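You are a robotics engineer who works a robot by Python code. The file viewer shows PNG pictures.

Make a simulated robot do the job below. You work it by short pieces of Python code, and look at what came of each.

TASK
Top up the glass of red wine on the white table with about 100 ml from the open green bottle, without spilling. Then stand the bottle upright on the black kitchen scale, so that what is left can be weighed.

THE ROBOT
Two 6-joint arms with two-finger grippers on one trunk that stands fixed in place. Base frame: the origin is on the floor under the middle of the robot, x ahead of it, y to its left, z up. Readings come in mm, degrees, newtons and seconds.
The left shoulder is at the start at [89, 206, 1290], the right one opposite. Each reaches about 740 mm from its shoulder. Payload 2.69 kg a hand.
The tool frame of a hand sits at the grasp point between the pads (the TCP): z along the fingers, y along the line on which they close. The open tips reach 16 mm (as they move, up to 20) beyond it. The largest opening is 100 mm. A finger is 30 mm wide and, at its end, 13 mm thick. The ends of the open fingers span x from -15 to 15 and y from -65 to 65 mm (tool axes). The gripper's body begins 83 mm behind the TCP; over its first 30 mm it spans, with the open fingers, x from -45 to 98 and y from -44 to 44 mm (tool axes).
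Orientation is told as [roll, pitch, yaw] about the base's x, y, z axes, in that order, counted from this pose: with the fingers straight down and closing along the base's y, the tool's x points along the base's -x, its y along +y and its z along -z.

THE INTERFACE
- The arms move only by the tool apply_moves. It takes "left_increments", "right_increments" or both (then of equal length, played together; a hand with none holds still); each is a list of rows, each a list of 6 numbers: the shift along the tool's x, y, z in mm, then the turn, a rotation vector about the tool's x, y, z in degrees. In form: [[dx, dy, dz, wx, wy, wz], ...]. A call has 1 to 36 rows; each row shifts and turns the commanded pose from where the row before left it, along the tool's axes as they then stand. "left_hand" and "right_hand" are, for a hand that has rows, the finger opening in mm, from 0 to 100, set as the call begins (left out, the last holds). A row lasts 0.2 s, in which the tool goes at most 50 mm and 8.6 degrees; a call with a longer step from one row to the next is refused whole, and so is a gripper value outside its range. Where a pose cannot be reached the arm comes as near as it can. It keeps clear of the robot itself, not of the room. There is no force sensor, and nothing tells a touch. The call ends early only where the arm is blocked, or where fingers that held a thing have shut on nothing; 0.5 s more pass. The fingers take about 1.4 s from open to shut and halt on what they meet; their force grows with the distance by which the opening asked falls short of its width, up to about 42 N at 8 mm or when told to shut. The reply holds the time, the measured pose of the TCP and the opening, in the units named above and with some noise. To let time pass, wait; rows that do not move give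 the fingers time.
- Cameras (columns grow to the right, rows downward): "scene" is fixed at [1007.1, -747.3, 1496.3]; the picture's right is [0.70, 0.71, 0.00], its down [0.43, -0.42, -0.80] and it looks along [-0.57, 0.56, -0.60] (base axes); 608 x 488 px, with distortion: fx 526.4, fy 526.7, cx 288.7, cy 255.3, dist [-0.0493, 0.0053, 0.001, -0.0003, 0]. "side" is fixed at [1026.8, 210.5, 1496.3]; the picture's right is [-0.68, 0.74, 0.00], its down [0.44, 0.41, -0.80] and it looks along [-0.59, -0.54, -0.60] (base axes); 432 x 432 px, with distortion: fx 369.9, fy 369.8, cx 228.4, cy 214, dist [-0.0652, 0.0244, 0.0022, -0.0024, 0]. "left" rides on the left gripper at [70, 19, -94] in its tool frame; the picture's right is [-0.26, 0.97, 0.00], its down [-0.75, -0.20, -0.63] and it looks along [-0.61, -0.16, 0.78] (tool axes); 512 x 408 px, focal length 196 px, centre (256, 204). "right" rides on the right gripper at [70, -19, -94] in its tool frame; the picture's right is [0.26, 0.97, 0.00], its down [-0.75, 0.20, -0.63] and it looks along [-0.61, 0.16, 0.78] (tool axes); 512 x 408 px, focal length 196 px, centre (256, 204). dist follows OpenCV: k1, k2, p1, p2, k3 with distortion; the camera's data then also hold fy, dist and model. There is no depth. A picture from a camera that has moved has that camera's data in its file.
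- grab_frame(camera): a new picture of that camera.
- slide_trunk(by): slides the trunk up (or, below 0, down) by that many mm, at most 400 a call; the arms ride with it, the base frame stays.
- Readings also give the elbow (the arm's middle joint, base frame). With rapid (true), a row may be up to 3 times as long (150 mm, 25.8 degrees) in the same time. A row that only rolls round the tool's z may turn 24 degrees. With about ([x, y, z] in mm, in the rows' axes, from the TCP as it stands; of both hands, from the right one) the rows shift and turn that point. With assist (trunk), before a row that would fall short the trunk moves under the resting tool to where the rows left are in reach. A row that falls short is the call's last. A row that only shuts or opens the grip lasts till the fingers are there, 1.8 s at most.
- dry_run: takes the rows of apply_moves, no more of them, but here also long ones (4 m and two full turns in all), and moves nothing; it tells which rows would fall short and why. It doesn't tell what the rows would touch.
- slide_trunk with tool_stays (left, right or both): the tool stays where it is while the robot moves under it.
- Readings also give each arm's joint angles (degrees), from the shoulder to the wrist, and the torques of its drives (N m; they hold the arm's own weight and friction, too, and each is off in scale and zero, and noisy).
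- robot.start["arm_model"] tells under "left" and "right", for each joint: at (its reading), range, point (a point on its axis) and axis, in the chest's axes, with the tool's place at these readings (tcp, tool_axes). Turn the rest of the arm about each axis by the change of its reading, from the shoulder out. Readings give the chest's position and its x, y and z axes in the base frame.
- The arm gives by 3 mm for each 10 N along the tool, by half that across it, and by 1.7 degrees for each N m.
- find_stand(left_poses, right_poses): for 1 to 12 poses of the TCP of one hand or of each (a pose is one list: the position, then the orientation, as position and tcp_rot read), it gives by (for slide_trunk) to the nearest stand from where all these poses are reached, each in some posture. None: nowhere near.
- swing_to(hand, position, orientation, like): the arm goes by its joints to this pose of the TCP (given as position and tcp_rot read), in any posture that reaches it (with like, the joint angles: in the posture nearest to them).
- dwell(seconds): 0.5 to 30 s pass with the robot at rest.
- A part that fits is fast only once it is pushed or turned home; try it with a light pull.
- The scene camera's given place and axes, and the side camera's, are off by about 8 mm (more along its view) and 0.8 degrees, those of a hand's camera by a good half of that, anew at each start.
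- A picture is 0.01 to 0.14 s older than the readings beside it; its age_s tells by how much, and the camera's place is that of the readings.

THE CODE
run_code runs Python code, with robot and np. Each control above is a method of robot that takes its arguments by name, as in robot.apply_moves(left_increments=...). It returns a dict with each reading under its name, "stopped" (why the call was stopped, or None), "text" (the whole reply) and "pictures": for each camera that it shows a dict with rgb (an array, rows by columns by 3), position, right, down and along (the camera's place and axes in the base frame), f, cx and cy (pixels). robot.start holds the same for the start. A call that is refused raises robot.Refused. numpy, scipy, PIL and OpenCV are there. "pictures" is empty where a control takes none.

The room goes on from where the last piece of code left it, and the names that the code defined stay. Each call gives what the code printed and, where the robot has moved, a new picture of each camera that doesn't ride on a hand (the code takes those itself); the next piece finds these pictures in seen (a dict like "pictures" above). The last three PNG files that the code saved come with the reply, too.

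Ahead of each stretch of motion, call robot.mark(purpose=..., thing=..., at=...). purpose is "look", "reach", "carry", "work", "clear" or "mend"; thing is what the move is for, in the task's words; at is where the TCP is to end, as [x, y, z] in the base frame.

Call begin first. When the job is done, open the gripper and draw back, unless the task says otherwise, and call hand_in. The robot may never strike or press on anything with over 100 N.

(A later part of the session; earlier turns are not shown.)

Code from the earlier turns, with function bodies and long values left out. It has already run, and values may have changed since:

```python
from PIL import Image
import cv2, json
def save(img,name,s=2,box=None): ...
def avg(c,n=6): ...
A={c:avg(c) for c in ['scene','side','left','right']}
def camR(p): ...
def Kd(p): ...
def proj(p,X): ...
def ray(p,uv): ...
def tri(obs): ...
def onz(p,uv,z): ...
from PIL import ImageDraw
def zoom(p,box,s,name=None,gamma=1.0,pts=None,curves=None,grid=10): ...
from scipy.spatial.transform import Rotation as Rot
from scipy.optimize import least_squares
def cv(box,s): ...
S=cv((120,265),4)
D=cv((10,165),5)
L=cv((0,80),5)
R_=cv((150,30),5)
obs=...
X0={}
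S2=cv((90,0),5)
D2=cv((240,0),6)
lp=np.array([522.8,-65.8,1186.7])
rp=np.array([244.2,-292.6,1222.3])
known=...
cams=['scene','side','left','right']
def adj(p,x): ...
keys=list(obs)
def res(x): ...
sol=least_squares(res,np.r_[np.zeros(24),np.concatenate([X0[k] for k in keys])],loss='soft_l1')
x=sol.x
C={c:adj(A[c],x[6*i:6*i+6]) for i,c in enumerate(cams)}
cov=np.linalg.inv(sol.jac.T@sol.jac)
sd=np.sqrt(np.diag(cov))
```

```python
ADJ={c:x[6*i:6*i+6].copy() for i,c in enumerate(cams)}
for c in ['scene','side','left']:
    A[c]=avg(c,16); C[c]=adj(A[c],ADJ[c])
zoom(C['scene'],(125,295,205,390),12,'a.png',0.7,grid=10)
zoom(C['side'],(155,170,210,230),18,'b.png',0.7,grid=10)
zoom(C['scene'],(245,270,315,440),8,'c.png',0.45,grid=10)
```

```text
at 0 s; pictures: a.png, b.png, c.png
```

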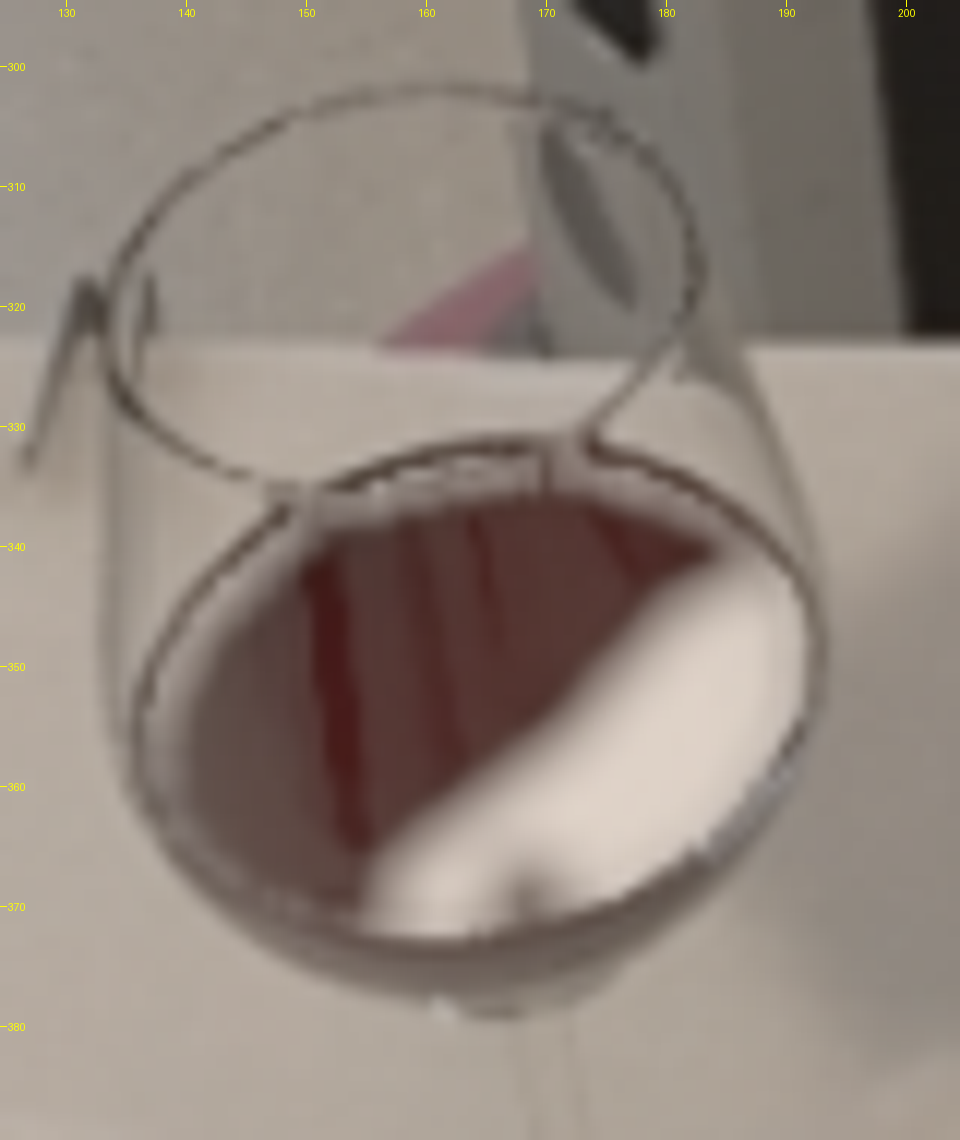

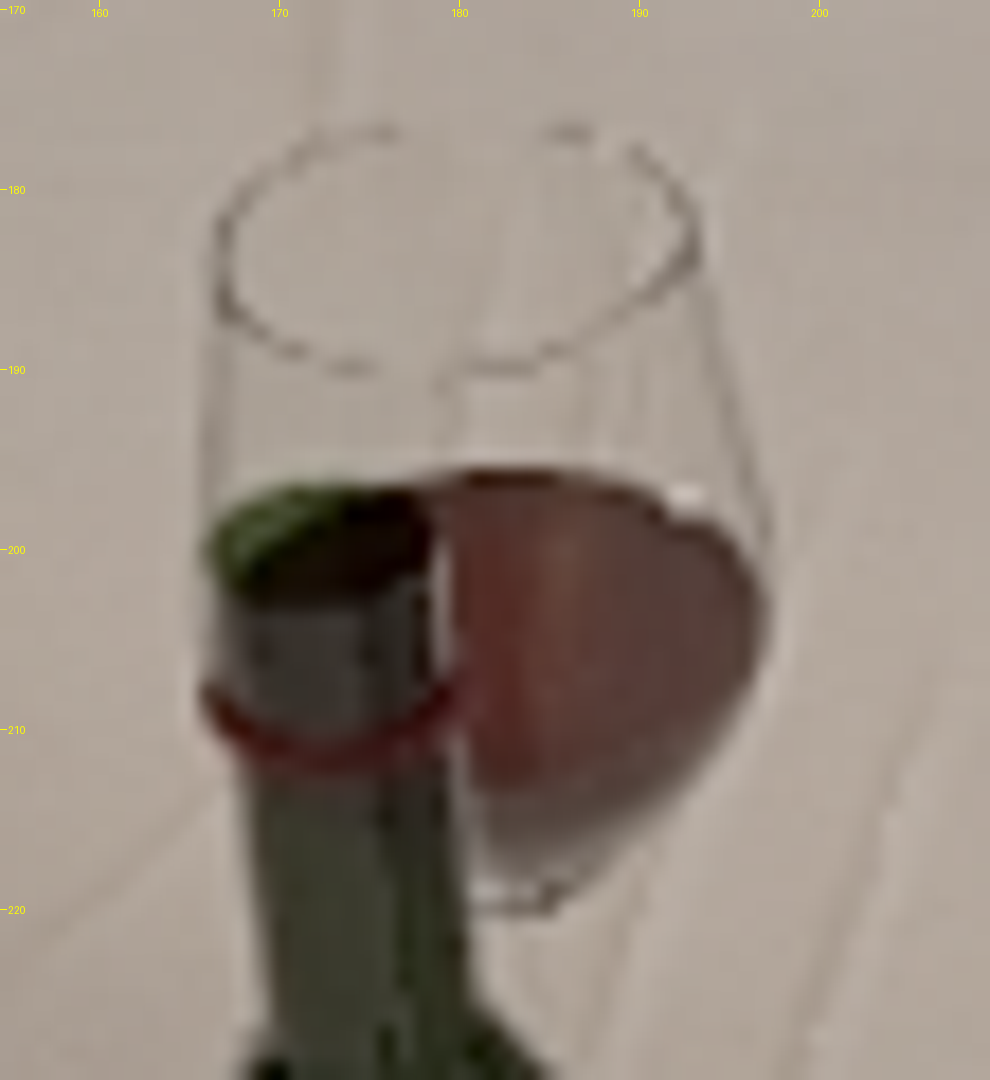

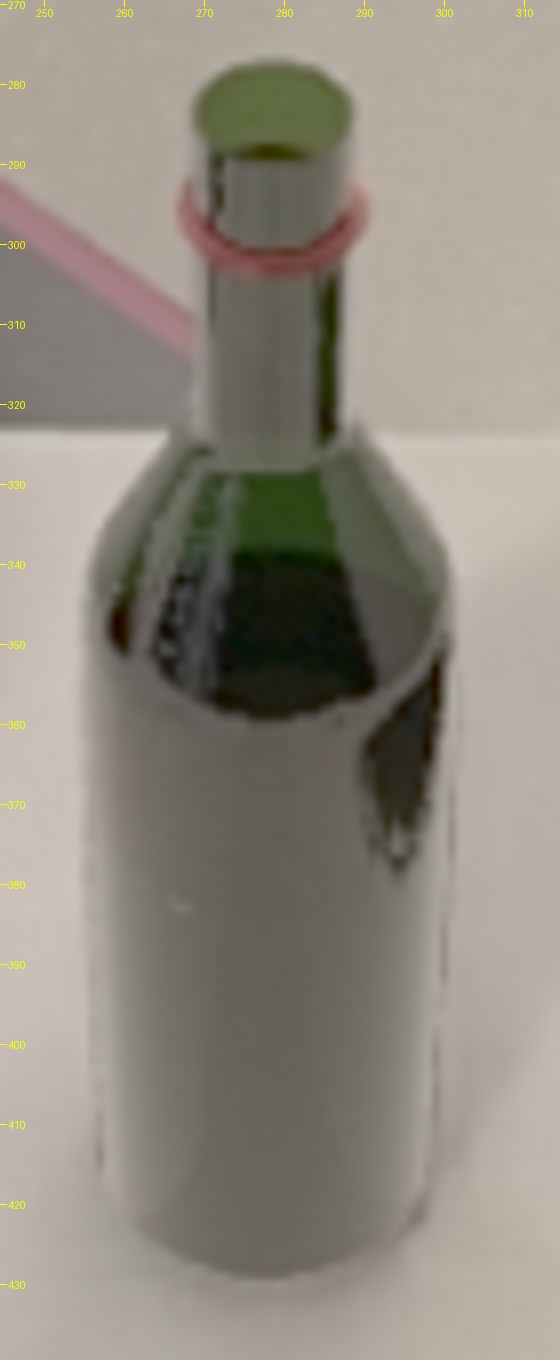

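```python
S3=cv((125,295),12);D3=cv((155,170),18)
def fitcircle(sets,x0,fixxy=None):
    def r(x):
        cx,cy=(x[0],x[1]) if fixxy is None else fixxy
        o=[]
        for p,pts in sets:
            for uv in pts:
                X=onz(p,uv,x[2]); o.append(np.hypot(X[0]-cx,X[1]-cy)-x[3])
        return o
    s=least_squares(r,x0); return s.x.round(1),np.std(s.fun).round(2)
rimS=[S3(*q) for q in [(440,88),(560,103),(650,165),(697,270),(670,345),(590,430),(230,470),(140,415),(108,330),(135,250),(190,185),(280,122)]]
rimD=[D3(*q) for q in [(385,133),(570,133),(640,155),(695,245),(650,295),(555,352),(500,370),(350,368),(290,350),(225,300),(228,220),(300,158)]]
rimL=[L(*q) for q in [(35,192),(120,215),(175,243),(228,305),(243,365),(190,398),(120,385),(50,340),(0,278)]]
print('rim',fitcircle([(C['scene'],rimS),(C['side'],rimD),(C['left'],rimL)],[472,-473,944,38]))
wS=[S3(*q) for q in [(500,442),(600,447),(700,490),(780,560),(818,650),(795,740),(700,850),(600,910),(450,943),(330,930),(200,870),(140,770),(150,690),(215,590),(280,515),(400,460)]]
wD=[D3(*q) for q in [(520,468),(620,485),(720,525),(768,610)]]
wL=[L(*q) for q in [(220,116),(370,337),(300,328),(240,297),(175,235),(152,160)]]
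print('wine',fitcircle([(C['scene'],wS),(C['side'],wD),(C['left'],wL)],[472,-473,870,45]))
G=(472.3,-473.1)
print('wine scene',fitcircle([(C['scene'],wS)],[472,-473,870,45],G))
print('wine side',fitcircle([(C['side'],wD)],[472,-473,870,45],G))
S4=cv((245,270),8);B=(599.3,-345.7)
print('mouth',fitcircle([(C['scene'],[S4(*q) for q in [(273,60),(193,112),(353,112),(273,160),(215,78),(332,78)]])],[0,0,1015,15],B))
print('neckbase',fitcircle([(C['scene'],[S4(*q) for q in [(203,430),(343,430),(273,472),(230,463),(320,461)]])],[0,0,950,15],B))
print('shoulder',fitcircle([(C['scene'],[S4(*q) for q in [(85,595),(457,595),(271,720),(170,695),(370,697)]])],[0,0,900,37],B))
print('base',fitcircle([(C['scene'],[S4(*q) for q in [(97,1150),(436,1150),(265,1280),(160,1250),(380,1245)]])],[0,0,717,37],B))
print('base side',fitcircle([(C['side'],[D(*q) for q in [(860,668),(820,657),(910,650),(932,615)]])],[0,0,717,37],B))
print('shoulder side',fitcircle([(C['side'],[D(*q) for q in [(765,392),(914,380),(835,427),(790,420),(885,415)]])],[0,0,717,37],B))
def circ(cx,cy,z,r,n=120):
    t=np.linspace(0,2*np.pi,n); return np.c_[cx+r*np.cos(t),cy+r*np.sin(t),np.full(n,z)]
# far edge of wine in bottle
for r in (33,35,37):
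    for z in range(860,905,5):
        print(r,z,proj(C['scene'],circ(*B,z,r))[:,1].min().round(1),end=' | ')
    print()
zoom(C['side'],(155,190,205,305),12,'a.png',0.4,grid=10)
zoom(C['left'],(95,120,195,220),10,'b.png',0.45,grid=10)
zoom(C['left'],(0,85,130,170),10,'c.png',0.7,grid=10)
```

```text
rim (array([ 472.3, -473.6,  945.5,   36.5]), np.float64(1.04))
wine (array([ 472.1, -473.8,  873. ,   44.1]), np.float64(0.84))
wine scene (array([  472. , -3766.8,   872.6,    43.9]), np.float64(0.82))
wine side (array([  472. , -8158.5,   873. ,    44.4]), np.float64(0.55))
mouth (array([   0. , 1015.1, 1015.2,   13.9]), np.float64(0.35))
neckbase (array([  0. , -30. , 938.4,  13.4]), np.float64(0.4))
shoulder (array([    0. , 11709.9,   896.7,    36.3]), np.float64(0.33))
base (array([   0. , 2153.9,  720.7,   37.5]), np.float64(0.26))
base side (array([    0. , -5025.7,   720.8,    35.8]), np.float64(0.49))
shoulder side (array([    0. , -3945.6,   895.4,    36.8]), np.float64(0.54))
33 860 342.5 | 33 865 340.4 | 33 870 338.3 | 33 875 336.1 | 33 880 333.9 | 33 885 331.8 | 33 890 329.6 | 33 895 327.3 | 33 900 325.1 | 
35 860 341.6 | 35 865 339.5 | 35 870 337.4 | 35 875 335.2 | 35 880 333.1 | 35 885 330.9 | 35 890 328.7 | 35 895 326.5 | 35 900 324.2 | 
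37 860 340.8 | 37 865 338.6 | 37 870 336.5 | 37 875 334.3 | 37 880 332.2 | 37 885 330.0 | 37 890 327.8 | 37 895 325.6 | 37 900 323.4 |
at 0 s; pictures: a.png, b.png, c.png
```

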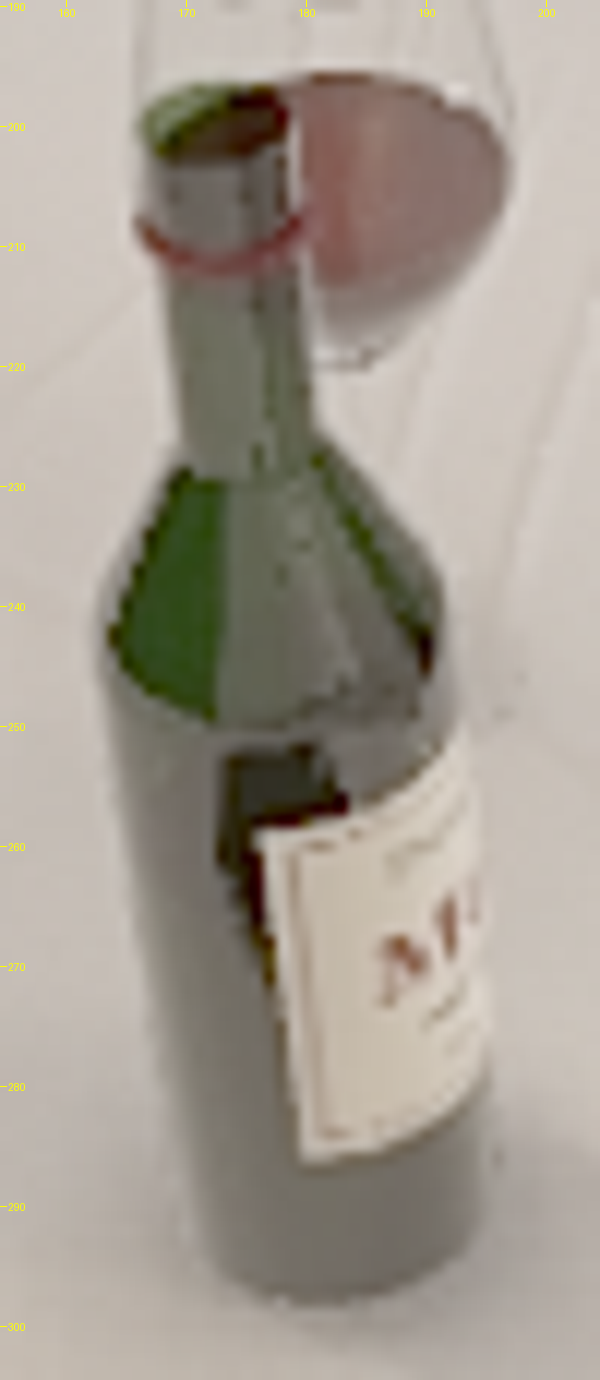

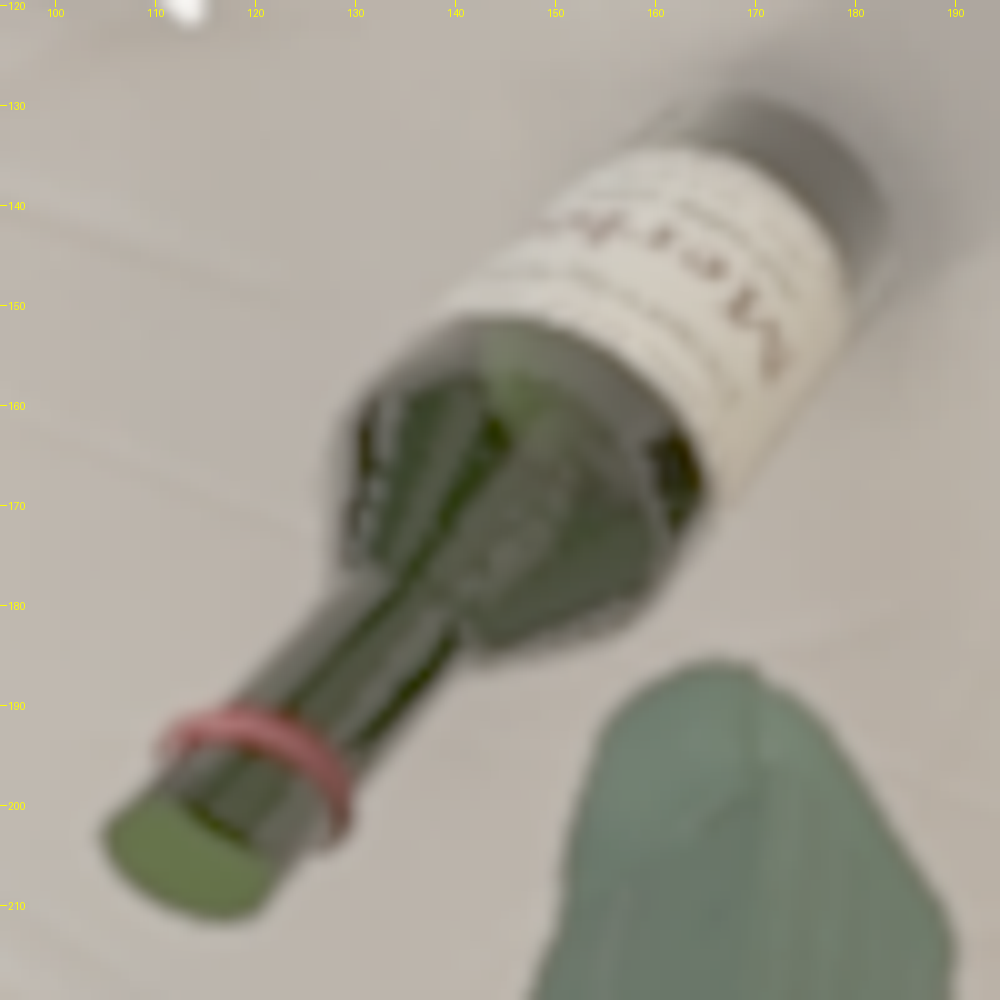

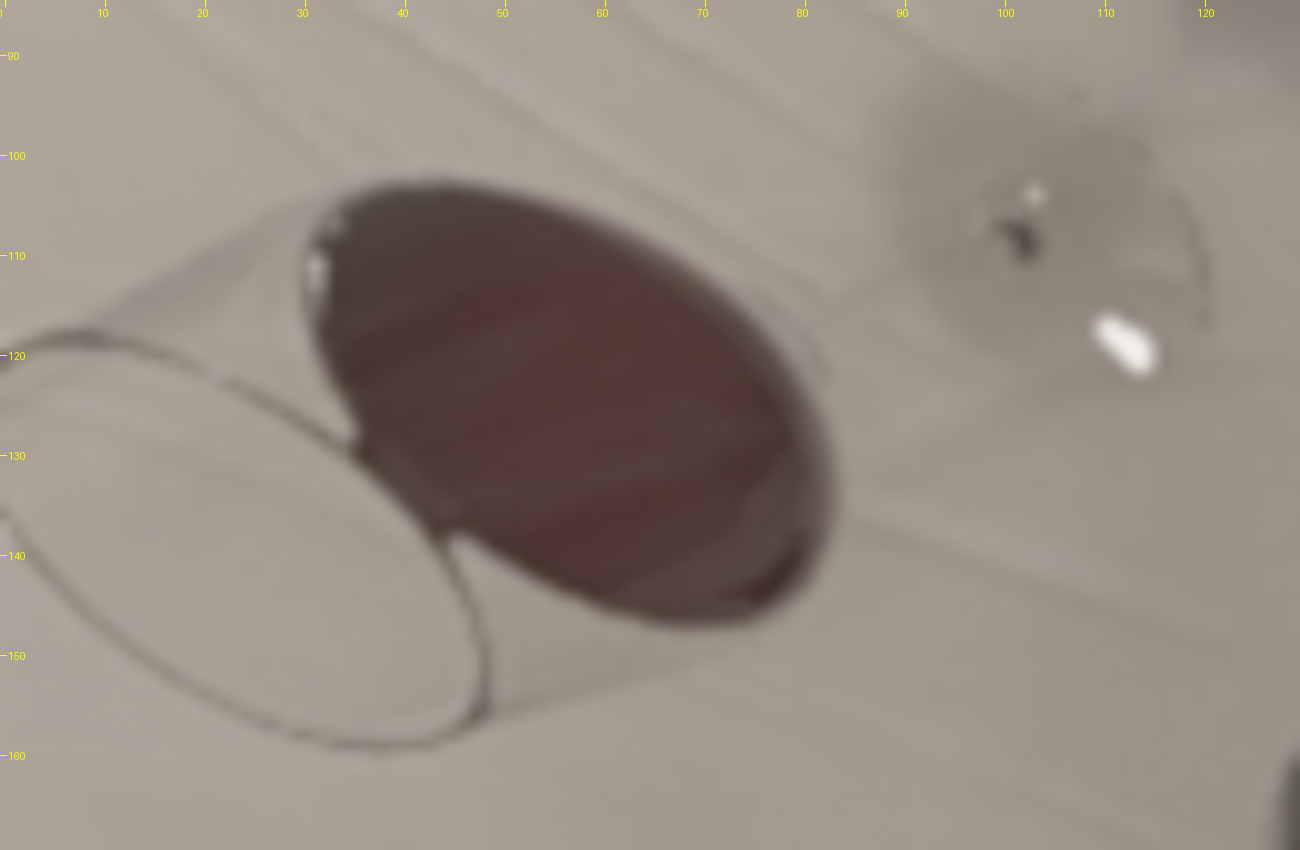

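```python
AM=robot.start['arm_model']
def fk(h,q,chest):
    m=AM[h]; Rr=np.eye(3); t=np.zeros(3); pts=[]
    for i in range(7):
        a=np.array(m['axis'][i]); p=np.array(m['point'][i]); pts.append(Rr@p+t+chest)
        if np.linalg.norm(a)<.5: continue
        Ri=Rot.from_rotvec(a/np.linalg.norm(a)*np.radians(q[i]-m['at'][i])).as_matrix()
        t=t+Rr@(p-Ri@p); Rr=Rr@Ri
    return Rr@np.array(m['tcp'])+t+chest, Rr@np.array(m['tool_axes']).T, np.array(pts)
idx=[0,1,3,4,5,6]
def ik(h,p,Rm,chest,q0):
    def r(x):
        q=np.zeros(7);q[idx]=x; a,b,_=fk(h,q,chest)
        return np.r_[a-p,200*Rot.from_matrix(b@Rm.T).as_rotvec()]
    s=least_squares(r,np.array(q0,float)[idx],method='lm'); q=np.zeros(7);q[idx]=s.x
    rg=np.array(AM[h]['range'])[idx]
    return q,np.linalg.norm(s.fun),min((s.x-rg[:,0]).min(),(rg[:,1]-s.x).min())
R0=np.diag([-1.,1,-1])
def rpy2R(r): return Rot.from_euler('xyz',r,degrees=True).as_matrix()@R0
def R2rpy(Rm): return Rot.from_matrix(Rm@R0.T).as_euler('xyz',degrees=True)
def Rg(psi,tilt=0,up=1):
    a=np.array([np.cos(np.radians(psi)),np.sin(np.radians(psi)),0]); xx=np.array([0,0,up*1.])
    return Rot.from_rotvec(a*np.radians(tilt)).as_matrix()@np.c_[xx,np.cross(a,xx),a]
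# scale outline
for c,f,pts in (('side',D,[(648,804),(1094,785),(1116,1120),(592,1141)]),('scene',S,[(897,367),(1245,367),(1360,773),(945,773)])):
    Q=np.array([onz(C[c],f(*q),735) for q in pts]); print(c,Q.round(0).tolist(),Q.mean(0))
print('table edge',onz(C['scene'],(20,323),718),onz(C['scene'],(511,325),718))
print('cabinet foot',onz(C['scene'],(425,152),0),onz(C['scene'],(505,310),0),onz(C['scene'],(565,432),0))
q0=np.array(robot.start['right_joint angles'])
for dz in (-200,-280):
  chest=np.array([0.4,-.5,1268+dz])
  for psi in (-15,-30):
    d=np.array([np.sin(np.radians(psi)),-np.cos(np.radians(psi)),0])
    for up in (1,-1):
      print('dz',dz,'psi',psi,'up',up)
      for name,p,Rm in (('grasp',np.array([*B,838.]),Rg(psi,0,up)),('pour',np.array([*G,955.])-190*d,Rg(psi,85,up)),('scale',np.array([742,-192,855.]),Rg(0,0,up))):
        sols=set()
        for w in ([0,40,0],[0,-40,0],[90,40,90],[-90,40,-90],[90,-40,-90],[-90,-40,90]):
            q,e,m=ik('right',p,Rm,chest,[40,60,0,80]+w)
            q=(q+180)%360-180
            if e<1: sols.add(tuple(int(v) for v in q.round(0)))
        print('   ',name,sols)
```

```text
side [[760.0, -325.0, 735.0], [605.0, -171.0, 735.0], [725.0, -50.0, 735.0], [880.0, -206.0, 735.0]] [ 742.608213   -188.01064302  735.        ]
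scene [[605.0, -175.0, 735.0], [724.0, -54.0, 735.0], [878.0, -209.0, 735.0], [759.0, -327.0, 735.0]] [ 741.5208719 -191.2675274  735.       ]
table edge [  60.37189663 -578.18820285  718.        ] [791.36814203 159.56483334 718.        ]
cabinet foot [-543.25744856 2107.19657465    0.        ] [ 531.27402006 1062.67255325    0.        ] [958.62584789 645.81389114   0.        ]
dz -200 psi -15 up 1
    grasp {(13, 15, 0, 78, -72, -16, -93), (12, 29, 0, 98, 157, 29, 49)}
    pour {(11, 34, 0, 134, 169, 63, 124), (11, -5, 0, 125, -26, -47, -81)}
    scale {(45, 13, 0, 40, -152, -6, -14), (43, 14, 0, 54, 161, 8, 33)}
dz -200 psi -15 up -1
    grasp {(13, 15, 0, 78, -72, -16, 87), (12, 29, 0, 98, 157, 29, -131)}
    pour {(-63, -144, 0, 118, -150, 83, 110), (11, -5, 0, 125, -26, -47, 99), (11, 34, 0, 134, 169, 63, -56)}
    scale {(45, 13, 0, 40, -152, -6, 166), (43, 14, 0, 54, 161, 8, -147)}
dz -200 psi -30 up 1
    grasp {(16, 18, 0, 99, 137, 44, 54), (17, 9, 0, 74, -80, -33, -92)}
    pour {(20, 20, 0, 123, 150, 67, 120), (21, -2, 0, 103, -54, -48, -53)}
    scale {(45, 13, 0, 40, -152, -6, -14), (43, 14, 0, 54, 161, 8, 33)}
dz -200 psi -30 up -1
    grasp {(16, 18, 0, 99, 137, 44, -126), (17, 9, 0, 74, -80, -33, 88)}
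    pour {(20, 20, 0, 123, 150, 67, -60), (21, -2, 0, 103, -54, -48, 127)}
    scale {(45, 13, 0, 40, -152, -6, 166), (43, 14, 0, 54, 161, 8, -147)}
dz -280 psi -15 up 1
    grasp {(17, 37, 0, 108, 170, 43, 43), (17, 13, 0, 98, -30, -32, -140), (-75, 180, 0, 96, -2, -77, 13)}
    pour {(-45, 172, 0, 132, -3, -85, 84), (25, 46, 0, 138, -179, 81, 127), (25, 1, 0, 133, -23, -69, -84)}
    scale {(45, 17, 0, 65, 179, 21, 18), (46, 4, 0, 53, -49, -13, -124)}
dz -280 psi -15 up -1
    grasp {(17, 37, 0, 108, 170, 43, -137), (17, 13, 0, 98, -30, -32, 40)}
    pour {(-45, -148, 0, 127, -156, 75, 108), (25, 46, 0, 138, -179, 81, -53), (25, 1, 0, 133, -23, -69, 96)}
    scale {(45, 17, 0, 65, 179, 21, -162), (46, 4, 0, 53, -49, -13, 56)}
dz -280 psi -30 up 1
    grasp {(21, 25, 0, 109, 150, 57, 44), (22, 7, 0, 90, -56, -41, -122)}
    pour {(32, 28, 0, 127, 159, 83, 116), (33, 1, 0, 111, -45, -63, -67)}
    scale {(45, 17, 0, 65, 179, 21, 18), (46, 4, 0, 53, -49, -13, -124)}
dz -280 psi -30 up -1
    grasp {(21, 25, 0, 109, 150, 57, -136), (22, 7, 0, 90, -56, -41, 58)}
    pour {(32, 28, 0, 127, 159, 83, -64), (33, 1, 0, 111, -45, -63, 113)}
    scale {(45, 17, 0, 65, 179, 21, -162), (46, 4, 0, 53, -49, -13, 56)}
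at 0 s; pictures: none, as the robot has not moved
```

```python
TZ=719.
e0=np.array([60.4,-578.2]);e1=np.array([791.4,159.6]);en=np.array([e1[1]-e0[1],-(e1[0]-e0[0])]);en/=np.linalg.norm(en)
def tabdist(X):
    X=np.atleast_2d(X); s=-(X[:,:2]-e0)@en; return np.hypot(np.maximum(s,0),np.maximum(X[:,2]-TZ,0))
def armpts(h,q,chest):
    p,Rm,pts=fk(h,q,chest); w=pts[5]; 
    ch=[pts[1],pts[3],pts[4],pts[5],pts[6]]
    return np.vstack([np.linspace(a,b,8) for a,b in zip(ch[:-1],ch[1:])]),pts
def av(psi): return np.array([np.cos(np.radians(psi)),np.sin(np.radians(psi)),0])
def dv(psi): return np.array([np.sin(np.radians(psi)),-np.cos(np.radians(psi)),0])
for dz in (-170,-210,-250):
  chest=np.array([0.4,-.5,1268+dz])
  for psi in (-30,-38):
    print('dz',dz,'psi',psi); q=np.array([20,8,0,90,-60,-40,-110.])
    for name,p,Rm in (('pre',np.array([*B,830.])-110*av(psi),Rg(psi)),('grasp',np.array([*B,830.]),Rg(psi)),('pour',np.array([*G,955.])-195*dv(psi),Rg(psi,85)),('scale-20',np.array([748,-196,847.]),Rg(-20)),('scale-28',np.array([748,-196,847.]),Rg(-28))):
        q,e,m=ik('right',p,Rm,chest,q); ap,pts=armpts('right',q,chest)
        print('   ',name,q.round(0),round(e,1),round(m),'elbow',pts[3].round(0),'tab',tabdist(ap).min().round(0))
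# bottle volume model
def vol(theta,ri=33.7,rn=10.,h=0):
    z=np.arange(8.25,296,.5); r=np.interp(z,[0,176,219,296],[ri,ri,rn,rn]); t=np.radians(theta)
    s=((296-z)*np.cos(t)+h)/np.sin(t)-rn; u=np.clip(s/r,-1,1)
    return (r*r*(np.pi/2+np.arcsin(u)+u*np.sqrt(1-u*u))).sum()*.5/1000
print([(t,round(vol(t))) for t in (10,50,60,65,70,74,76,78,80,81,82,83,84,85,86,87,88,90)])
```

```text
dz -170 psi -30
    pre [ -2.  -4.   0.  89. -98. -30. -85.] 0.0 19 elbow [  90. -193.  811.] tab 116.0
    grasp [ 17.  10.   0.  65. -93. -32. -75.] 0.0 33 elbow [ 185. -255.  835.] tab 100.0
    pour [ 18.  -3.   0.  98. -60. -43. -45.] 0.0 20 elbow [ 188. -192.  833.] tab 179.0
    scale-20 [  59.    5.    0.    1. -128.  -37.  -33.] 14.0 -1 elbow [ 342. -186.  974.] tab 138.0
    scale-28 [  61.    2.    0.   -0. -117.  -43.  -42.] 25.3 -2 elbow [ 342. -170.  978.] tab 144.0
dz -170 psi -38
    pre [   4.   -9.    0.   83. -103.  -40.  -84.] 0.0 14 elbow [ 115. -169.  816.] tab 118.0
    grasp [ 20.   7.   0.  61. -93. -41. -76.] 0.0 30 elbow [ 201. -237.  840.] tab 103.0
    pour [ 25.   0.   0.  87. -69. -49. -33.] 0.0 23 elbow [ 219. -202.  848.] tab 165.0
    scale-20 [  59.    5.    0.    1. -128.  -37.  -33.] 14.0 -1 elbow [ 342. -186.  974.] tab 138.0
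    scale-28 [  61.    2.    0.   -0. -117.  -43.  -42.] 25.3 -2 elbow [ 342. -170.  978.] tab 144.0
dz -210 psi -30
    pre [  -0.   -7.    0.   97.  -85.  -30. -104.] 0.0 16 elbow [  97. -175.  773.] tab 116.0
    grasp [ 17.   8.   0.  75. -79. -33. -92.] 0.0 31 elbow [ 187. -249.  795.] tab 87.0
    pour [ 23.  -3.   0. 104. -53. -49. -55.] 0.0 20 elbow [ 209. -189.  803.] tab 161.0
    scale-20 [  59.    4.    0.    8. -119.  -36.  -44.] 0.0 6 elbow [ 341. -183.  932.] tab 128.0
    scale-28 [  64.    2.    0.   -1. -113.  -44.  -46.] 11.0 -3 elbow [ 348. -164.  954.] tab 134.0
dz -210 psi -38
    pre [  5. -11.   0.  91. -95. -39. -98.] 0.0 12 elbow [ 119. -156.  779.] tab 118.0
    grasp [ 21.   6.   0.  70. -83. -42. -90.] 0.0 29 elbow [ 203. -233.  800.] tab 90.0
    pour [ 29.   0.   0.  92. -63. -54. -42.] 0.0 23 elbow [ 236. -200.  818.] tab 146.0
    scale-20 [  59.    4.    0.    8. -119.  -36.  -44.] 0.0 6 elbow [ 341. -183.  932.] tab 128.0
    scale-28 [  64.    2.    0.   -1. -113.  -44.  -46.] 11.0 -3 elbow [ 348. -164.  954.] tab 134.0
dz -250 psi -30
    pre [   3.  -11.    0.  105.  -72.  -32. -124.] 0.0 12 elbow [ 110. -157.  737.] tab 116.0
    grasp [  19.    8.    0.   83.  -66.  -36. -109.] 0.0 31 elbow [ 195. -243.  758.] tab 74.0
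    pour [ 29.  -2.   0. 108. -48. -57. -63.] 0.0 21 elbow [ 233. -190.  777.] tab 142.0
    scale-20 [  54.    2.    0.   27. -101.  -32.  -68.] 0.0 25 elbow [ 326. -182.  868.] tab 116.0
    scale-28 [  64.    1.    0.    7. -104.  -44.  -57.] 0.0 5 elbow [ 347. -161.  912.] tab 128.0
dz -250 psi -38
    pre [   7.  -14.    0.   98.  -86.  -40. -113.] 0.0 9 elbow [ 130. -142.  744.] tab 118.0
    grasp [  22.    5.    0.   78.  -74.  -44. -103.] 0.0 28 elbow [ 210. -229.  763.] tab 78.0
    pour [ 34.   1.   0.  96. -58. -59. -50.] 0.0 24 elbow [ 257. -200.  793.] tab 128.0
    scale-20 [  54.    2.    0.   27. -101.  -32.  -68.] 0.0 25 elbow [ 326. -182.  868.] tab 116.0
    scale-28 [  64.    1.    0.    7. -104.  -44.  -57.] 0.0 5 elbow [ 347. -161.  912.] tab 128.0
[(10, 694), (50, 691), (60, 689), (65, 688), (70, 686), (74, 676), (76, 661), (78, 638), (80, 602), (81, 576), (82, 544), (83, 506), (84, 466), (85, 423), (86, 380), (87, 336), (88, 292), (90, 206)]
at 0 s; pictures: none, as the robot has not moved
```

```python
dz=-220; chest0=np.array([0.4,-.5,1268.]); chest=chest0+[0,0,dz]
psi=-27; q=np.array([20,8,0,90,-60,-40,-110.]); QS={}
for name,p,Rm in (('pre',np.array([*B,845.])-100*av(psi),Rg(psi)),('grasp',np.array([*B,835.])+5*av(psi),Rg(psi)),('pour',np.array([*G,955.])-195*dv(psi),Rg(psi,85)),('scale-10',np.array([745,-190,851.]),Rg(-10)),('scale-15',np.array([745,-190,851.]),Rg(-15)),('scale-15 up',np.array([745,-190,900.]),Rg(-15)),('scale-15 back',np.array([745,-190,851.])-130*av(-15),Rg(-15))):
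    q,e,m=ik('right',p,Rm,chest,q); ap,pts=armpts('right',q,chest); QS[name]=q
    print('   ',name,q.round(0),round(e,1),round(m),'elbow',pts[3].round(0),'tab',tabdist(ap).min().round(0),R2rpy(Rm).round(1))
for s in np.linspace(0,1,11):
    qq=q0+(QS['pre']-q0)*s; p,Rm,pts=fk('right',qq,chest0); print(round(s,1),p.round(0),Rm[:,2].round(2),'wrist',pts[5].round(0),'elbow',pts[3].round(0))
ql=np.array(robot.start['left_joint angles'])
for tgt in ([440,150,1187],[400,220,1187],[400,200,1220]):
    q=ql
    for s in np.linspace(0,1,5):
        q,e,m=ik('left',lp+(np.array(tgt)-lp)*s,R0,chest0,q); print(tgt,q.round(0),round(e,1),round(m))
```

```text
solution.py:74: UserWarning: Gimbal lock detected. Setting third angle to zero since it is not possible to uniquely determine all angles.
    pre [   2.   -6.    0.  103.  -69.  -30. -121.] 0.0 17 elbow [ 106. -181.  763.] tab 127.0 [-153.   90.    0.]
    grasp [ 18.  10.   0.  78. -72. -30. -99.] 0.0 33 elbow [ 189. -255.  786.] tab 83.0 [-153.   90.    0.]
    pour [ 22.  -4.   0. 110. -48. -51. -63.] 0.0 19 elbow [ 205. -185.  792.] tab 163.0 [-90.   5.  63.]
    scale-10 [  48.    6.    0.   32. -114.  -20.  -55.] 0.0 29 elbow [ 313. -207.  878.] tab 122.0 [-170.   90.    0.]
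    scale-15 [  51.    4.    0.   27. -111.  -27.  -58.] 0.0 25 elbow [ 319. -194.  887.] tab 127.0 [-165.   90.    0.]
    scale-15 up [ 50.   2.   0.  39. -89. -26. -83.] 0.0 25 elbow [ 315. -185.  883.] tab 142.0 [-165.   90.    0.]
    scale-15 back [  21.  -14.    0.   76.  -88.  -26. -105.] 0.0 9 elbow [ 193. -135.  796.] tab 135.0 [-165.   90.    0.]
0.0 [ 244. -292. 1221.] [ 0.  0. -1.] wrist [ 244. -292. 1426.] elbow [  86. -469. 1401.]
0.1 [ 290. -248. 1209.] [ 0.13  0.33 -0.94] wrist [ 264. -316. 1400.] elbow [ 109. -489. 1347.]
0.2 [ 333. -209. 1213.] [ 0.24  0.61 -0.76] wrist [ 283. -334. 1368.] elbow [ 128. -496. 1288.]
0.3 [ 374. -184. 1230.] [ 0.36  0.79 -0.49] wrist [ 300. -346. 1330.] elbow [ 141. -491. 1227.]
0.4 [ 413. -176. 1249.] [ 0.48  0.85 -0.19] wrist [ 314. -351. 1288.] elbow [ 148. -473. 1168.]
0.5 [ 451. -187. 1263.] [0.62 0.78 0.09] wrist [ 324. -348. 1243.] elbow [ 150. -444. 1113.]
0.6 [ 484. -214. 1261.] [0.74 0.6  0.3 ] wrist [ 331. -336. 1199.] elbow [ 147. -404. 1065.]
0.7 [ 509. -247. 1239.] [0.85 0.33 0.4 ] wrist [ 334. -315. 1156.] elbow [ 140. -355. 1026.]
0.8 [ 524. -279. 1196.] [0.92 0.03 0.38] wrist [ 334. -286. 1118.] elbow [ 129. -300.  999.]
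0.9 [ 525. -299. 1135.] [ 0.94 -0.24  0.23] wrist [ 332. -249. 1087.] elbow [ 118. -241.  985.]
1.0 [ 510. -300. 1065.] [ 0.89 -0.45 -0.  ] wrist [ 328. -207. 1065.] elbow [ 106. -181.  983.]
[440, 150, 1187] [  98.   -4.    0.   24. -159.  114. -150.] 0.0 1
[440, 150, 1187] [  82.   -0.    0.   57. -160.  133. -149.] 0.0 -18
[440, 150, 1187] [  75.    5.    0.   74. -157.  143. -149.] 0.0 -28
[440, 150, 1187] [  69.   12.    0.   85. -148.  150. -147.] 0.0 -35
[440, 150, 1187] [  65.   21.    0.   93. -136.  152. -144.] 0.0 -37
[400, 220, 1187] [  98.   -4.    0.   24. -159.  114. -150.] 0.0 1
[400, 220, 1187] [  79.    1.    0.   65. -160.  138. -148.] 0.0 -23
[400, 220, 1187] [  71.    9.    0.   84. -151.  149. -147.] 0.0 -34
[400, 220, 1187] [  65.   21.    0.   95. -134.  153. -141.] 0.0 -38
[400, 220, 1187] [  59.   35.    0.  102. -115.  151. -135.] 0.0 -36
[400, 200, 1220] [  98.   -4.    0.   24. -159.  114. -150.] 0.0 1
[400, 200, 1220] [  81.    1.    0.   63. -159.  137. -148.] 0.0 -22
[400, 200, 1220] [  74.    9.    0.   81. -150.  149. -146.] 0.0 -34
[400, 200, 1220] [  70.   19.    0.   92. -134.  155. -139.] 0.0 -40
[400, 200, 1220] [  66.   32.    0.   98. -114.  155. -131.] 0.0 -40
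at 0 s; pictures: none, as the robot has not moved
```

```python
import warnings; warnings.filterwarnings('ignore')
qL=np.array([92,25,0,32,-159,108,-150.]); pL,RL,pts=fk('left',qL,chest0); print(pL.round(0),R2rpy(RL).round(1),pts.round(0))
rp_=R2rpy(Rg(psi)); print(np.abs(rpy2R(rp_)-Rg(psi)).max())
print(robot.find_stand(right_poses=[list(np.array([*B,845.])-100*av(psi))+list(rp_), list(np.array([*B,835.])+5*av(psi))+list(rp_), list(np.array([*G,955.])-195*dv(psi))+list(R2rpy(Rg(psi,85))), [745,-190,851.]+list(R2rpy(Rg(-12)))]))
```

```text
[ 636.  166. 1251.] [ -8.9 -14.1  27. ] [[  70.  148. 1268.]
 [  89.  206. 1287.]
 [ 175.  217. 1293.]
 [ 373.  232. 1334.]
 [ 450.  237. 1356.]
 [ 577.  171. 1447.]
 [ 593.  170. 1394.]]
2.220446049250313e-16
{'stopped': None, 'text': 'by: None', 'by': None, 'pictures': {}}
at 0 s; pictures: scene, side
```

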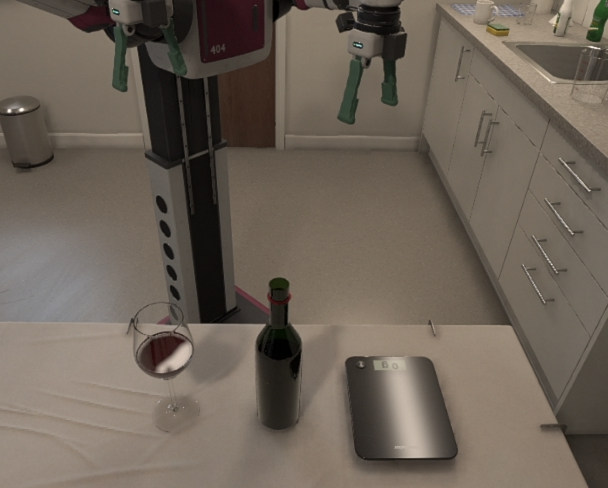

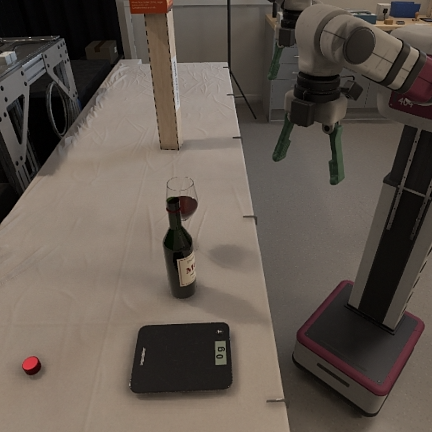

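```python
def pose(p,Rm): return [float(v) for v in list(p)+list(R2rpy(Rm))]
def fs(ps): return robot.find_stand(right_poses=ps)['by']
for psi in (-27,-15,-5):
    ps=dict(pre=pose(np.array([*B,845.])-80*av(psi),Rg(psi)),grasp=pose(np.array([*B,835.])+5*av(psi),Rg(psi)),pour=pose(np.array([*G,955.])-195*dv(psi),Rg(psi,85)),scale=pose([745,-190,851.],Rg(psi+10)),back=pose(np.array([745,-190,851.])-100*av(psi+10),Rg(psi+10)))
    print(psi,{k:fs([v]) for k,v in ps.items()},fs(list(ps.values())))
```

```text
-27 {'pre': -100.0, 'grasp': -200.0, 'pour': -100.0, 'scale': None, 'back': -300.0} None
-15 {'pre': -100.0, 'grasp': -200.0, 'pour': 0.0, 'scale': -300.0, 'back': -200.0} -300.0
-5 {'pre': -100.0, 'grasp': -200.0, 'pour': 0.0, 'scale': -400.0, 'back': -200.0} -400.0
at 0 s; pictures: scene, side
```

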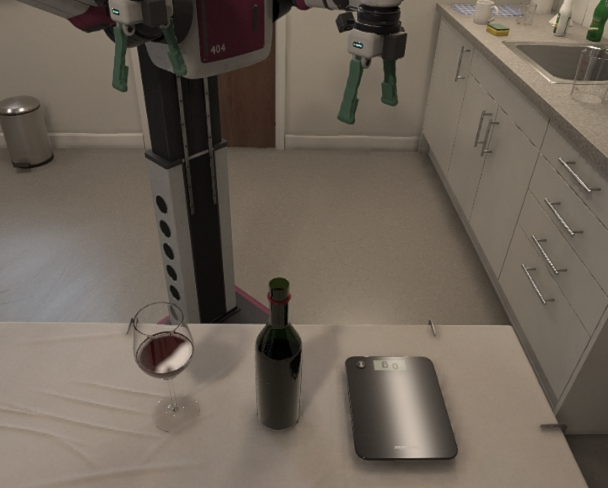

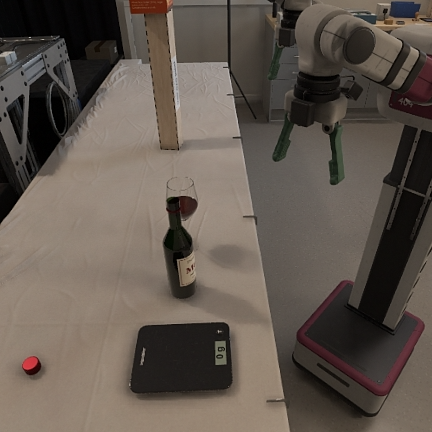

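```python
for dz in (-220,-260,-300):
    chest=chest0+[0,0,dz]
    for ps_ in (-15,-10,-5,0,8):
        p=np.array([742,-190,855.]); 
        q,e,m=ik('right',p,Rg(ps_),chest,[45,5,0,45,-80,-20,-90]); 
        qq=q
        for ex in range(0,80,3):
            qq,e2,m2=ik('right',p+[ex,0,0],Rg(ps_),chest,qq)
            if e2>.5 or m2<0: break
        print(dz,ps_,fs([pose(p-[0,0,dz],Rg(ps_))]),q.round(0),'margin',ex)
for dz in (-260,-300):
  chest=chest0+[0,0,dz]
  for psi in (-27,-20):
    q=np.array([20,8,0,90,-60,-40,-110.])
    for name,p,Rm in (('pre',np.array([*B,845.])-85*av(psi),Rg(psi)),('grasp',np.array([*B,840.])+5*av(psi),Rg(psi)),('lift',np.array([*B,900.])+5*av(psi),Rg(psi)),('pour',np.array([*G,955.])-190*dv(psi),Rg(psi,85))):
        q,e,m=ik('right',p,Rm,chest,q); ap,pts=armpts('right',q,chest)
        print(dz,psi,name,q.round(0),round(e,1),round(m),'elbow',pts[3].round(0),'tab',tabdist(ap).min().round(0),fs([pose(p-[0,0,dz],Rm)]))
```

```text
-220 -15 0.0 [  49.    3.    0.   31. -107.  -26.  -62.] margin 24
-220 -10 0.0 [  47.    6.    0.   35. -110.  -20.  -60.] margin 30
-220 -5 0.0 [  45.    8.    0.   38. -117.  -13.  -52.] margin 36
-220 0 -300.0 [  45.   12.    0.   42. -135.   -5.  -31.] margin 30
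-220 8 -200.0 [  44.    4.    0.   50.  -11.   -2. -162.] margin 0
-260 -15 0.0 [ 49.   2.   0.  40. -89. -26. -83.] margin 39
-260 -10 0.0 [ 47.   3.   0.  43. -86. -20. -86.] margin 45
-260 -5 0.0 [ 46.   5.   0.  46. -83. -14. -88.] margin 51
-260 0 0.0 [ 45.   7.   0.  47. -81.  -7. -89.] margin 45
-260 8 -100.0 [ 45.   9.   0.  46. -71.   3. -97.] margin 24
-300 -15 None [  51.    1.    0.   47.  -74.  -29. -101.] margin 51
-300 -10 None [  49.    2.    0.   51.  -66.  -24. -109.] margin 57
-300 -5 0.0 [  48.    2.    0.   54.  -54.  -20. -120.] margin 63
-300 0 0.0 [  47.    3.    0.   59.  -36.  -18. -138.] margin 57
-300 8 -100.0 [  46.   19.    0.   57. -139.   14.  -21.] margin 51
-260 -27 pre [   8.   -6.    0.  108.  -56.  -37. -136.] 0.0 17 elbow [ 136. -182.  728.] tab 126.0 0.0
-260 -27 grasp [  20.    9.    0.   87.  -57.  -36. -118.] 0.0 32 elbow [ 200. -249.  751.] tab 71.0 0.0
-260 -27 lift [  25.   10.    0.   97.  -43.  -46. -135.] 0.0 33 elbow [ 225. -249.  764.] tab 88.0 0.0
-260 -27 pour [ 28.  -1.   0. 114. -42. -59. -69.] 0.0 22 elbow [ 231. -193.  765.] tab 140.0 0.0
-260 -20 pre [   5.   -1.    0.  114.  -40.  -35. -147.] 0.0 22 elbow [ 124. -206.  724.] tab 123.0 0.0
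-260 -20 grasp [  18.   11.    0.   90.  -45.  -31. -126.] 0.0 34 elbow [ 191. -263.  749.] tab 68.0 0.0
-260 -20 lift [  23.   13.    0.  101.  -32.  -43. -141.] 0.0 31 elbow [ 215. -266.  762.] tab 84.0 0.0
-260 -20 pour [ 24.  -2.   0. 124. -32. -61. -79.] 0.0 20 elbow [ 214. -192.  756.] tab 150.0 0.0
-300 -27 pre [  13.   -6.    0.  115.  -48.  -45. -149.] 0.0 17 elbow [ 159. -176.  695.] tab 125.0 0.0
-300 -27 grasp [  23.    9.    0.   94.  -47.  -42. -130.] 0.0 32 elbow [ 216. -248.  718.] tab 58.0 0.0
-300 -27 lift [  30.   11.    0.  101.  -38.  -53. -142.] 0.0 30 elbow [ 245. -253.  737.] tab 68.0 0.0
-300 -27 pour [ 35.   1.   0. 117. -39. -68. -73.] 0.0 24 elbow [ 260. -199.  745.] tab 119.0 0.0
-300 -20 pre [  10.   -0.    0.  121.  -33.  -46. -156.] 0.0 16 elbow [ 148. -208.  689.] tab 114.0 0.0
-300 -20 grasp [  21.   12.    0.   98.  -35.  -39. -138.] 0.0 34 elbow [ 206. -264.  716.] tab 54.0 0.0
-300 -20 lift [  27.   15.    0.  105.  -26.  -51. -146.] 0.0 26 elbow [ 236. -273.  735.] tab 64.0 0.0
-300 -20 pour [ 31.   1.   0. 127. -30. -71. -80.] 0.0 17 elbow [ 248. -202.  736.] tab 124.0 0.0
at 0 s; pictures: scene, side
```

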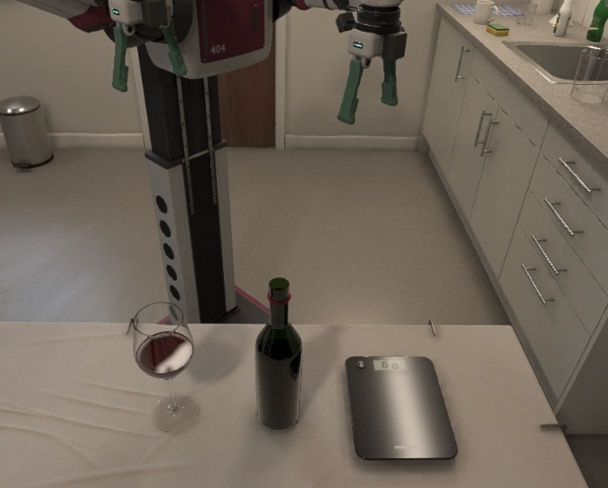

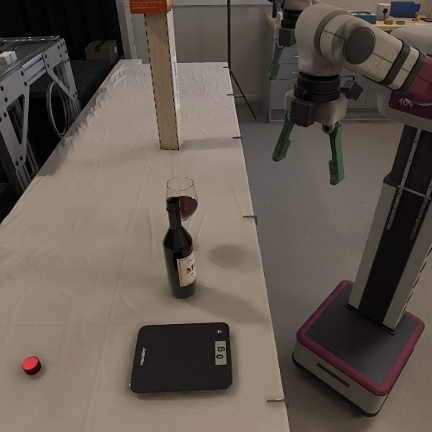

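```python
psi=-27
qL=np.array([90,22,0,36,-159,110,-160.]); pL,RL,pts=fk('left',qL,chest0); print(pL.round(0),R2rpy(RL).round(1))
robot.mark(purpose='clear',thing='room for the right arm at the bottle and the scale',at=[float(v) for v in pL])
r=robot.swing_to(hand='left',position=[float(v) for v in pL],orientation=[float(v) for v in R2rpy(RL)],like=[float(v) for v in qL]); print(r['text'])
pre=np.array([*B,848.])-100*av(psi)
qpre,e,m=ik('right',pre,Rg(psi),chest0+[0,0,-220],QS['pre'])
if r['stopped'] is None:
    robot.mark(purpose='reach',thing='open green bottle',at=[float(v) for v in pre+[0,0,220]])
    r=robot.swing_to(hand='right',position=[float(v) for v in pre+[0,0,220]],orientation=[float(v) for v in R2rpy(Rg(psi))],like=[float(v) for v in qpre]); print(r['text'])
```

```text
[ 629.  141. 1238.] [ -5.3 -14.7  13.1]
time: 1.4
left_position: [629.1, 140.5, 1239.2]
left_tcp_rot: [-5.4, -14.6, 13.1]
left_width: 100.0
left_joint angles: [89.9, 22.1, 0.0, 36.0, -158.8, 109.9, -160.1]
left_joint torques: [14.84, 3.68, 0.45, 3.46, 0.5, -0.1, 0.13]
left_elbow: [373.5, 222.8, 1317.7]
right_position: [244.9, -292.1, 1220.5]
right_tcp_rot: [0.1, 0.0, -0.1]
right_width: 100.1
right_joint angles: [23.2, 115.3, 0.0, 127.5, -55.9, 92.5, -139.8]
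right_joint torques: [4.88, 6.94, -0.9, -2.54, 0.72, 0.18, 0.06]
right_elbow: [87.6, -470.4, 1400.1]
trunk travel left (down, up): [-827.0, 113.0]
chest position: [0.3, -1.0, 1268.0]
chest axes: [[1.0, 0.0003, -0.0001], [-0.0003, 1.0, 0.0006], [0.0001, -0.0006, 1.0]]
Traceback (most recent call last):
  File "code13", line 10, in <module>
    r=robot.swing_to(hand='right',position=[float(v) for v in pre+[0,0,220]],orientation=[float(v) for v in R2rpy(Rg(psi))],like=[float(v) for v in qpre]); print(r['text'])
Refused: it found no way there; nothing moved
at 1 s; pictures: scene, side
```

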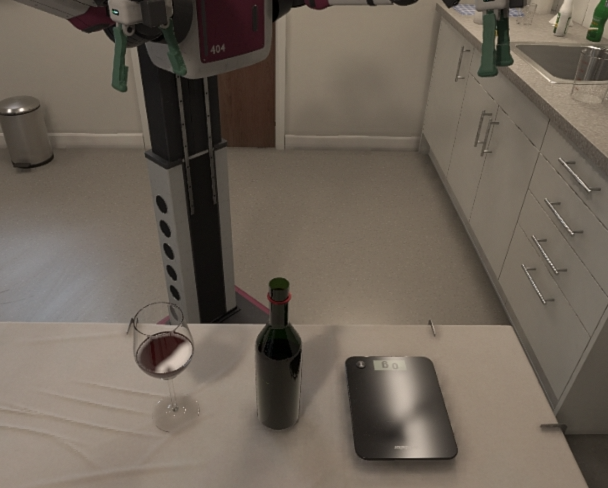

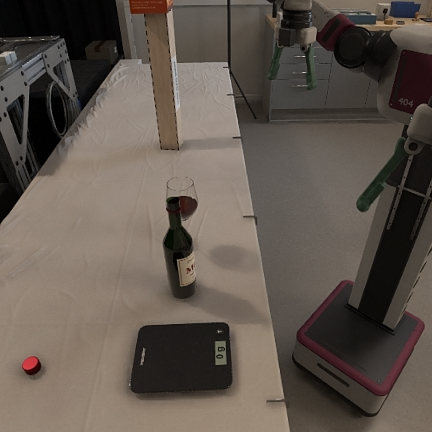

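```python
def rows_from(p,Rm,poses):
    rows=[]
    for p2,R2 in poses:
        rows.append([float(v) for v in np.r_[Rm.T@(np.array(p2)-p),np.degrees(Rot.from_matrix(Rm.T@R2).as_rotvec())]]); p,Rm=np.array(p2),R2
    return rows
cur=lambda r,h='right':(np.array(r[h+'_position']),rpy2R(r[h+'_tcp_rot']))
q0=np.array(r['right_joint angles']); print(qpre.round(1))
path=[fk('right',q0+(qpre-q0)*s,chest0)[:2] for s in np.linspace(0,1,31)[1:]]
rows=rows_from(*cur(r),path)
print(np.round([[np.linalg.norm(a[:3]),np.linalg.norm(a[3:])] for a in rows],1).max(0))
d=robot.dry_run(right_increments=rows); print({k:v for k,v in d.items() if k!='pictures'})
```

```text
[   1.9   -6.6    0.   103.7  -68.1  -29.9 -122.3]
[25.1  7.2]
{'stopped': None, 'text': 'every row is in reach', 'every row is in reach': ''}
at 1 s; pictures: scene, side
```

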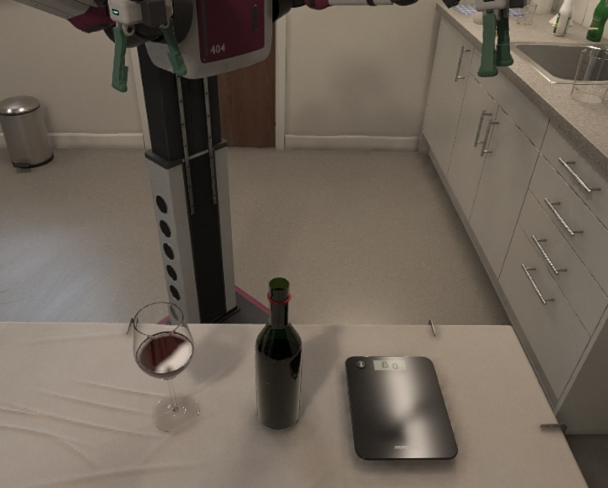

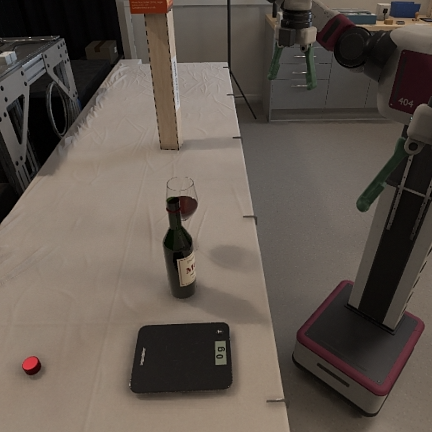

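```python
fl=lambda a:[float(v) for v in a]
for psi,back,zz in ((-22,90,850),(-15,90,860),(-8,90,860)):
    pre=np.array([*B,zz])-back*av(psi)
    qpre,e,m=ik('right',pre,Rg(psi),chest0+[0,0,-220],QS['pre']); print(psi,qpre.round(0))
    robot.mark(purpose='reach',thing='open green bottle',at=fl(pre+[0,0,220]))
    try:
        r=robot.swing_to(hand='right',position=fl(pre+[0,0,220]),orientation=fl(R2rpy(Rg(psi))),like=fl(qpre)); print(r['text']); break
    except robot.Refused as ex: print('refused',ex)
```

```text
-22 [   2.   -2.    0.  106.  -55.  -28. -130.]
refused it found no way there; nothing moved
-15 [   0.    3.    0.  113.  -33.  -28. -147.]
refused it found no way there; nothing moved
-8 [  -2.   11.    0.  116.  -17.  -27. -154.]
refused it found no way there; nothing moved
at 1 s; pictures: scene, side
```

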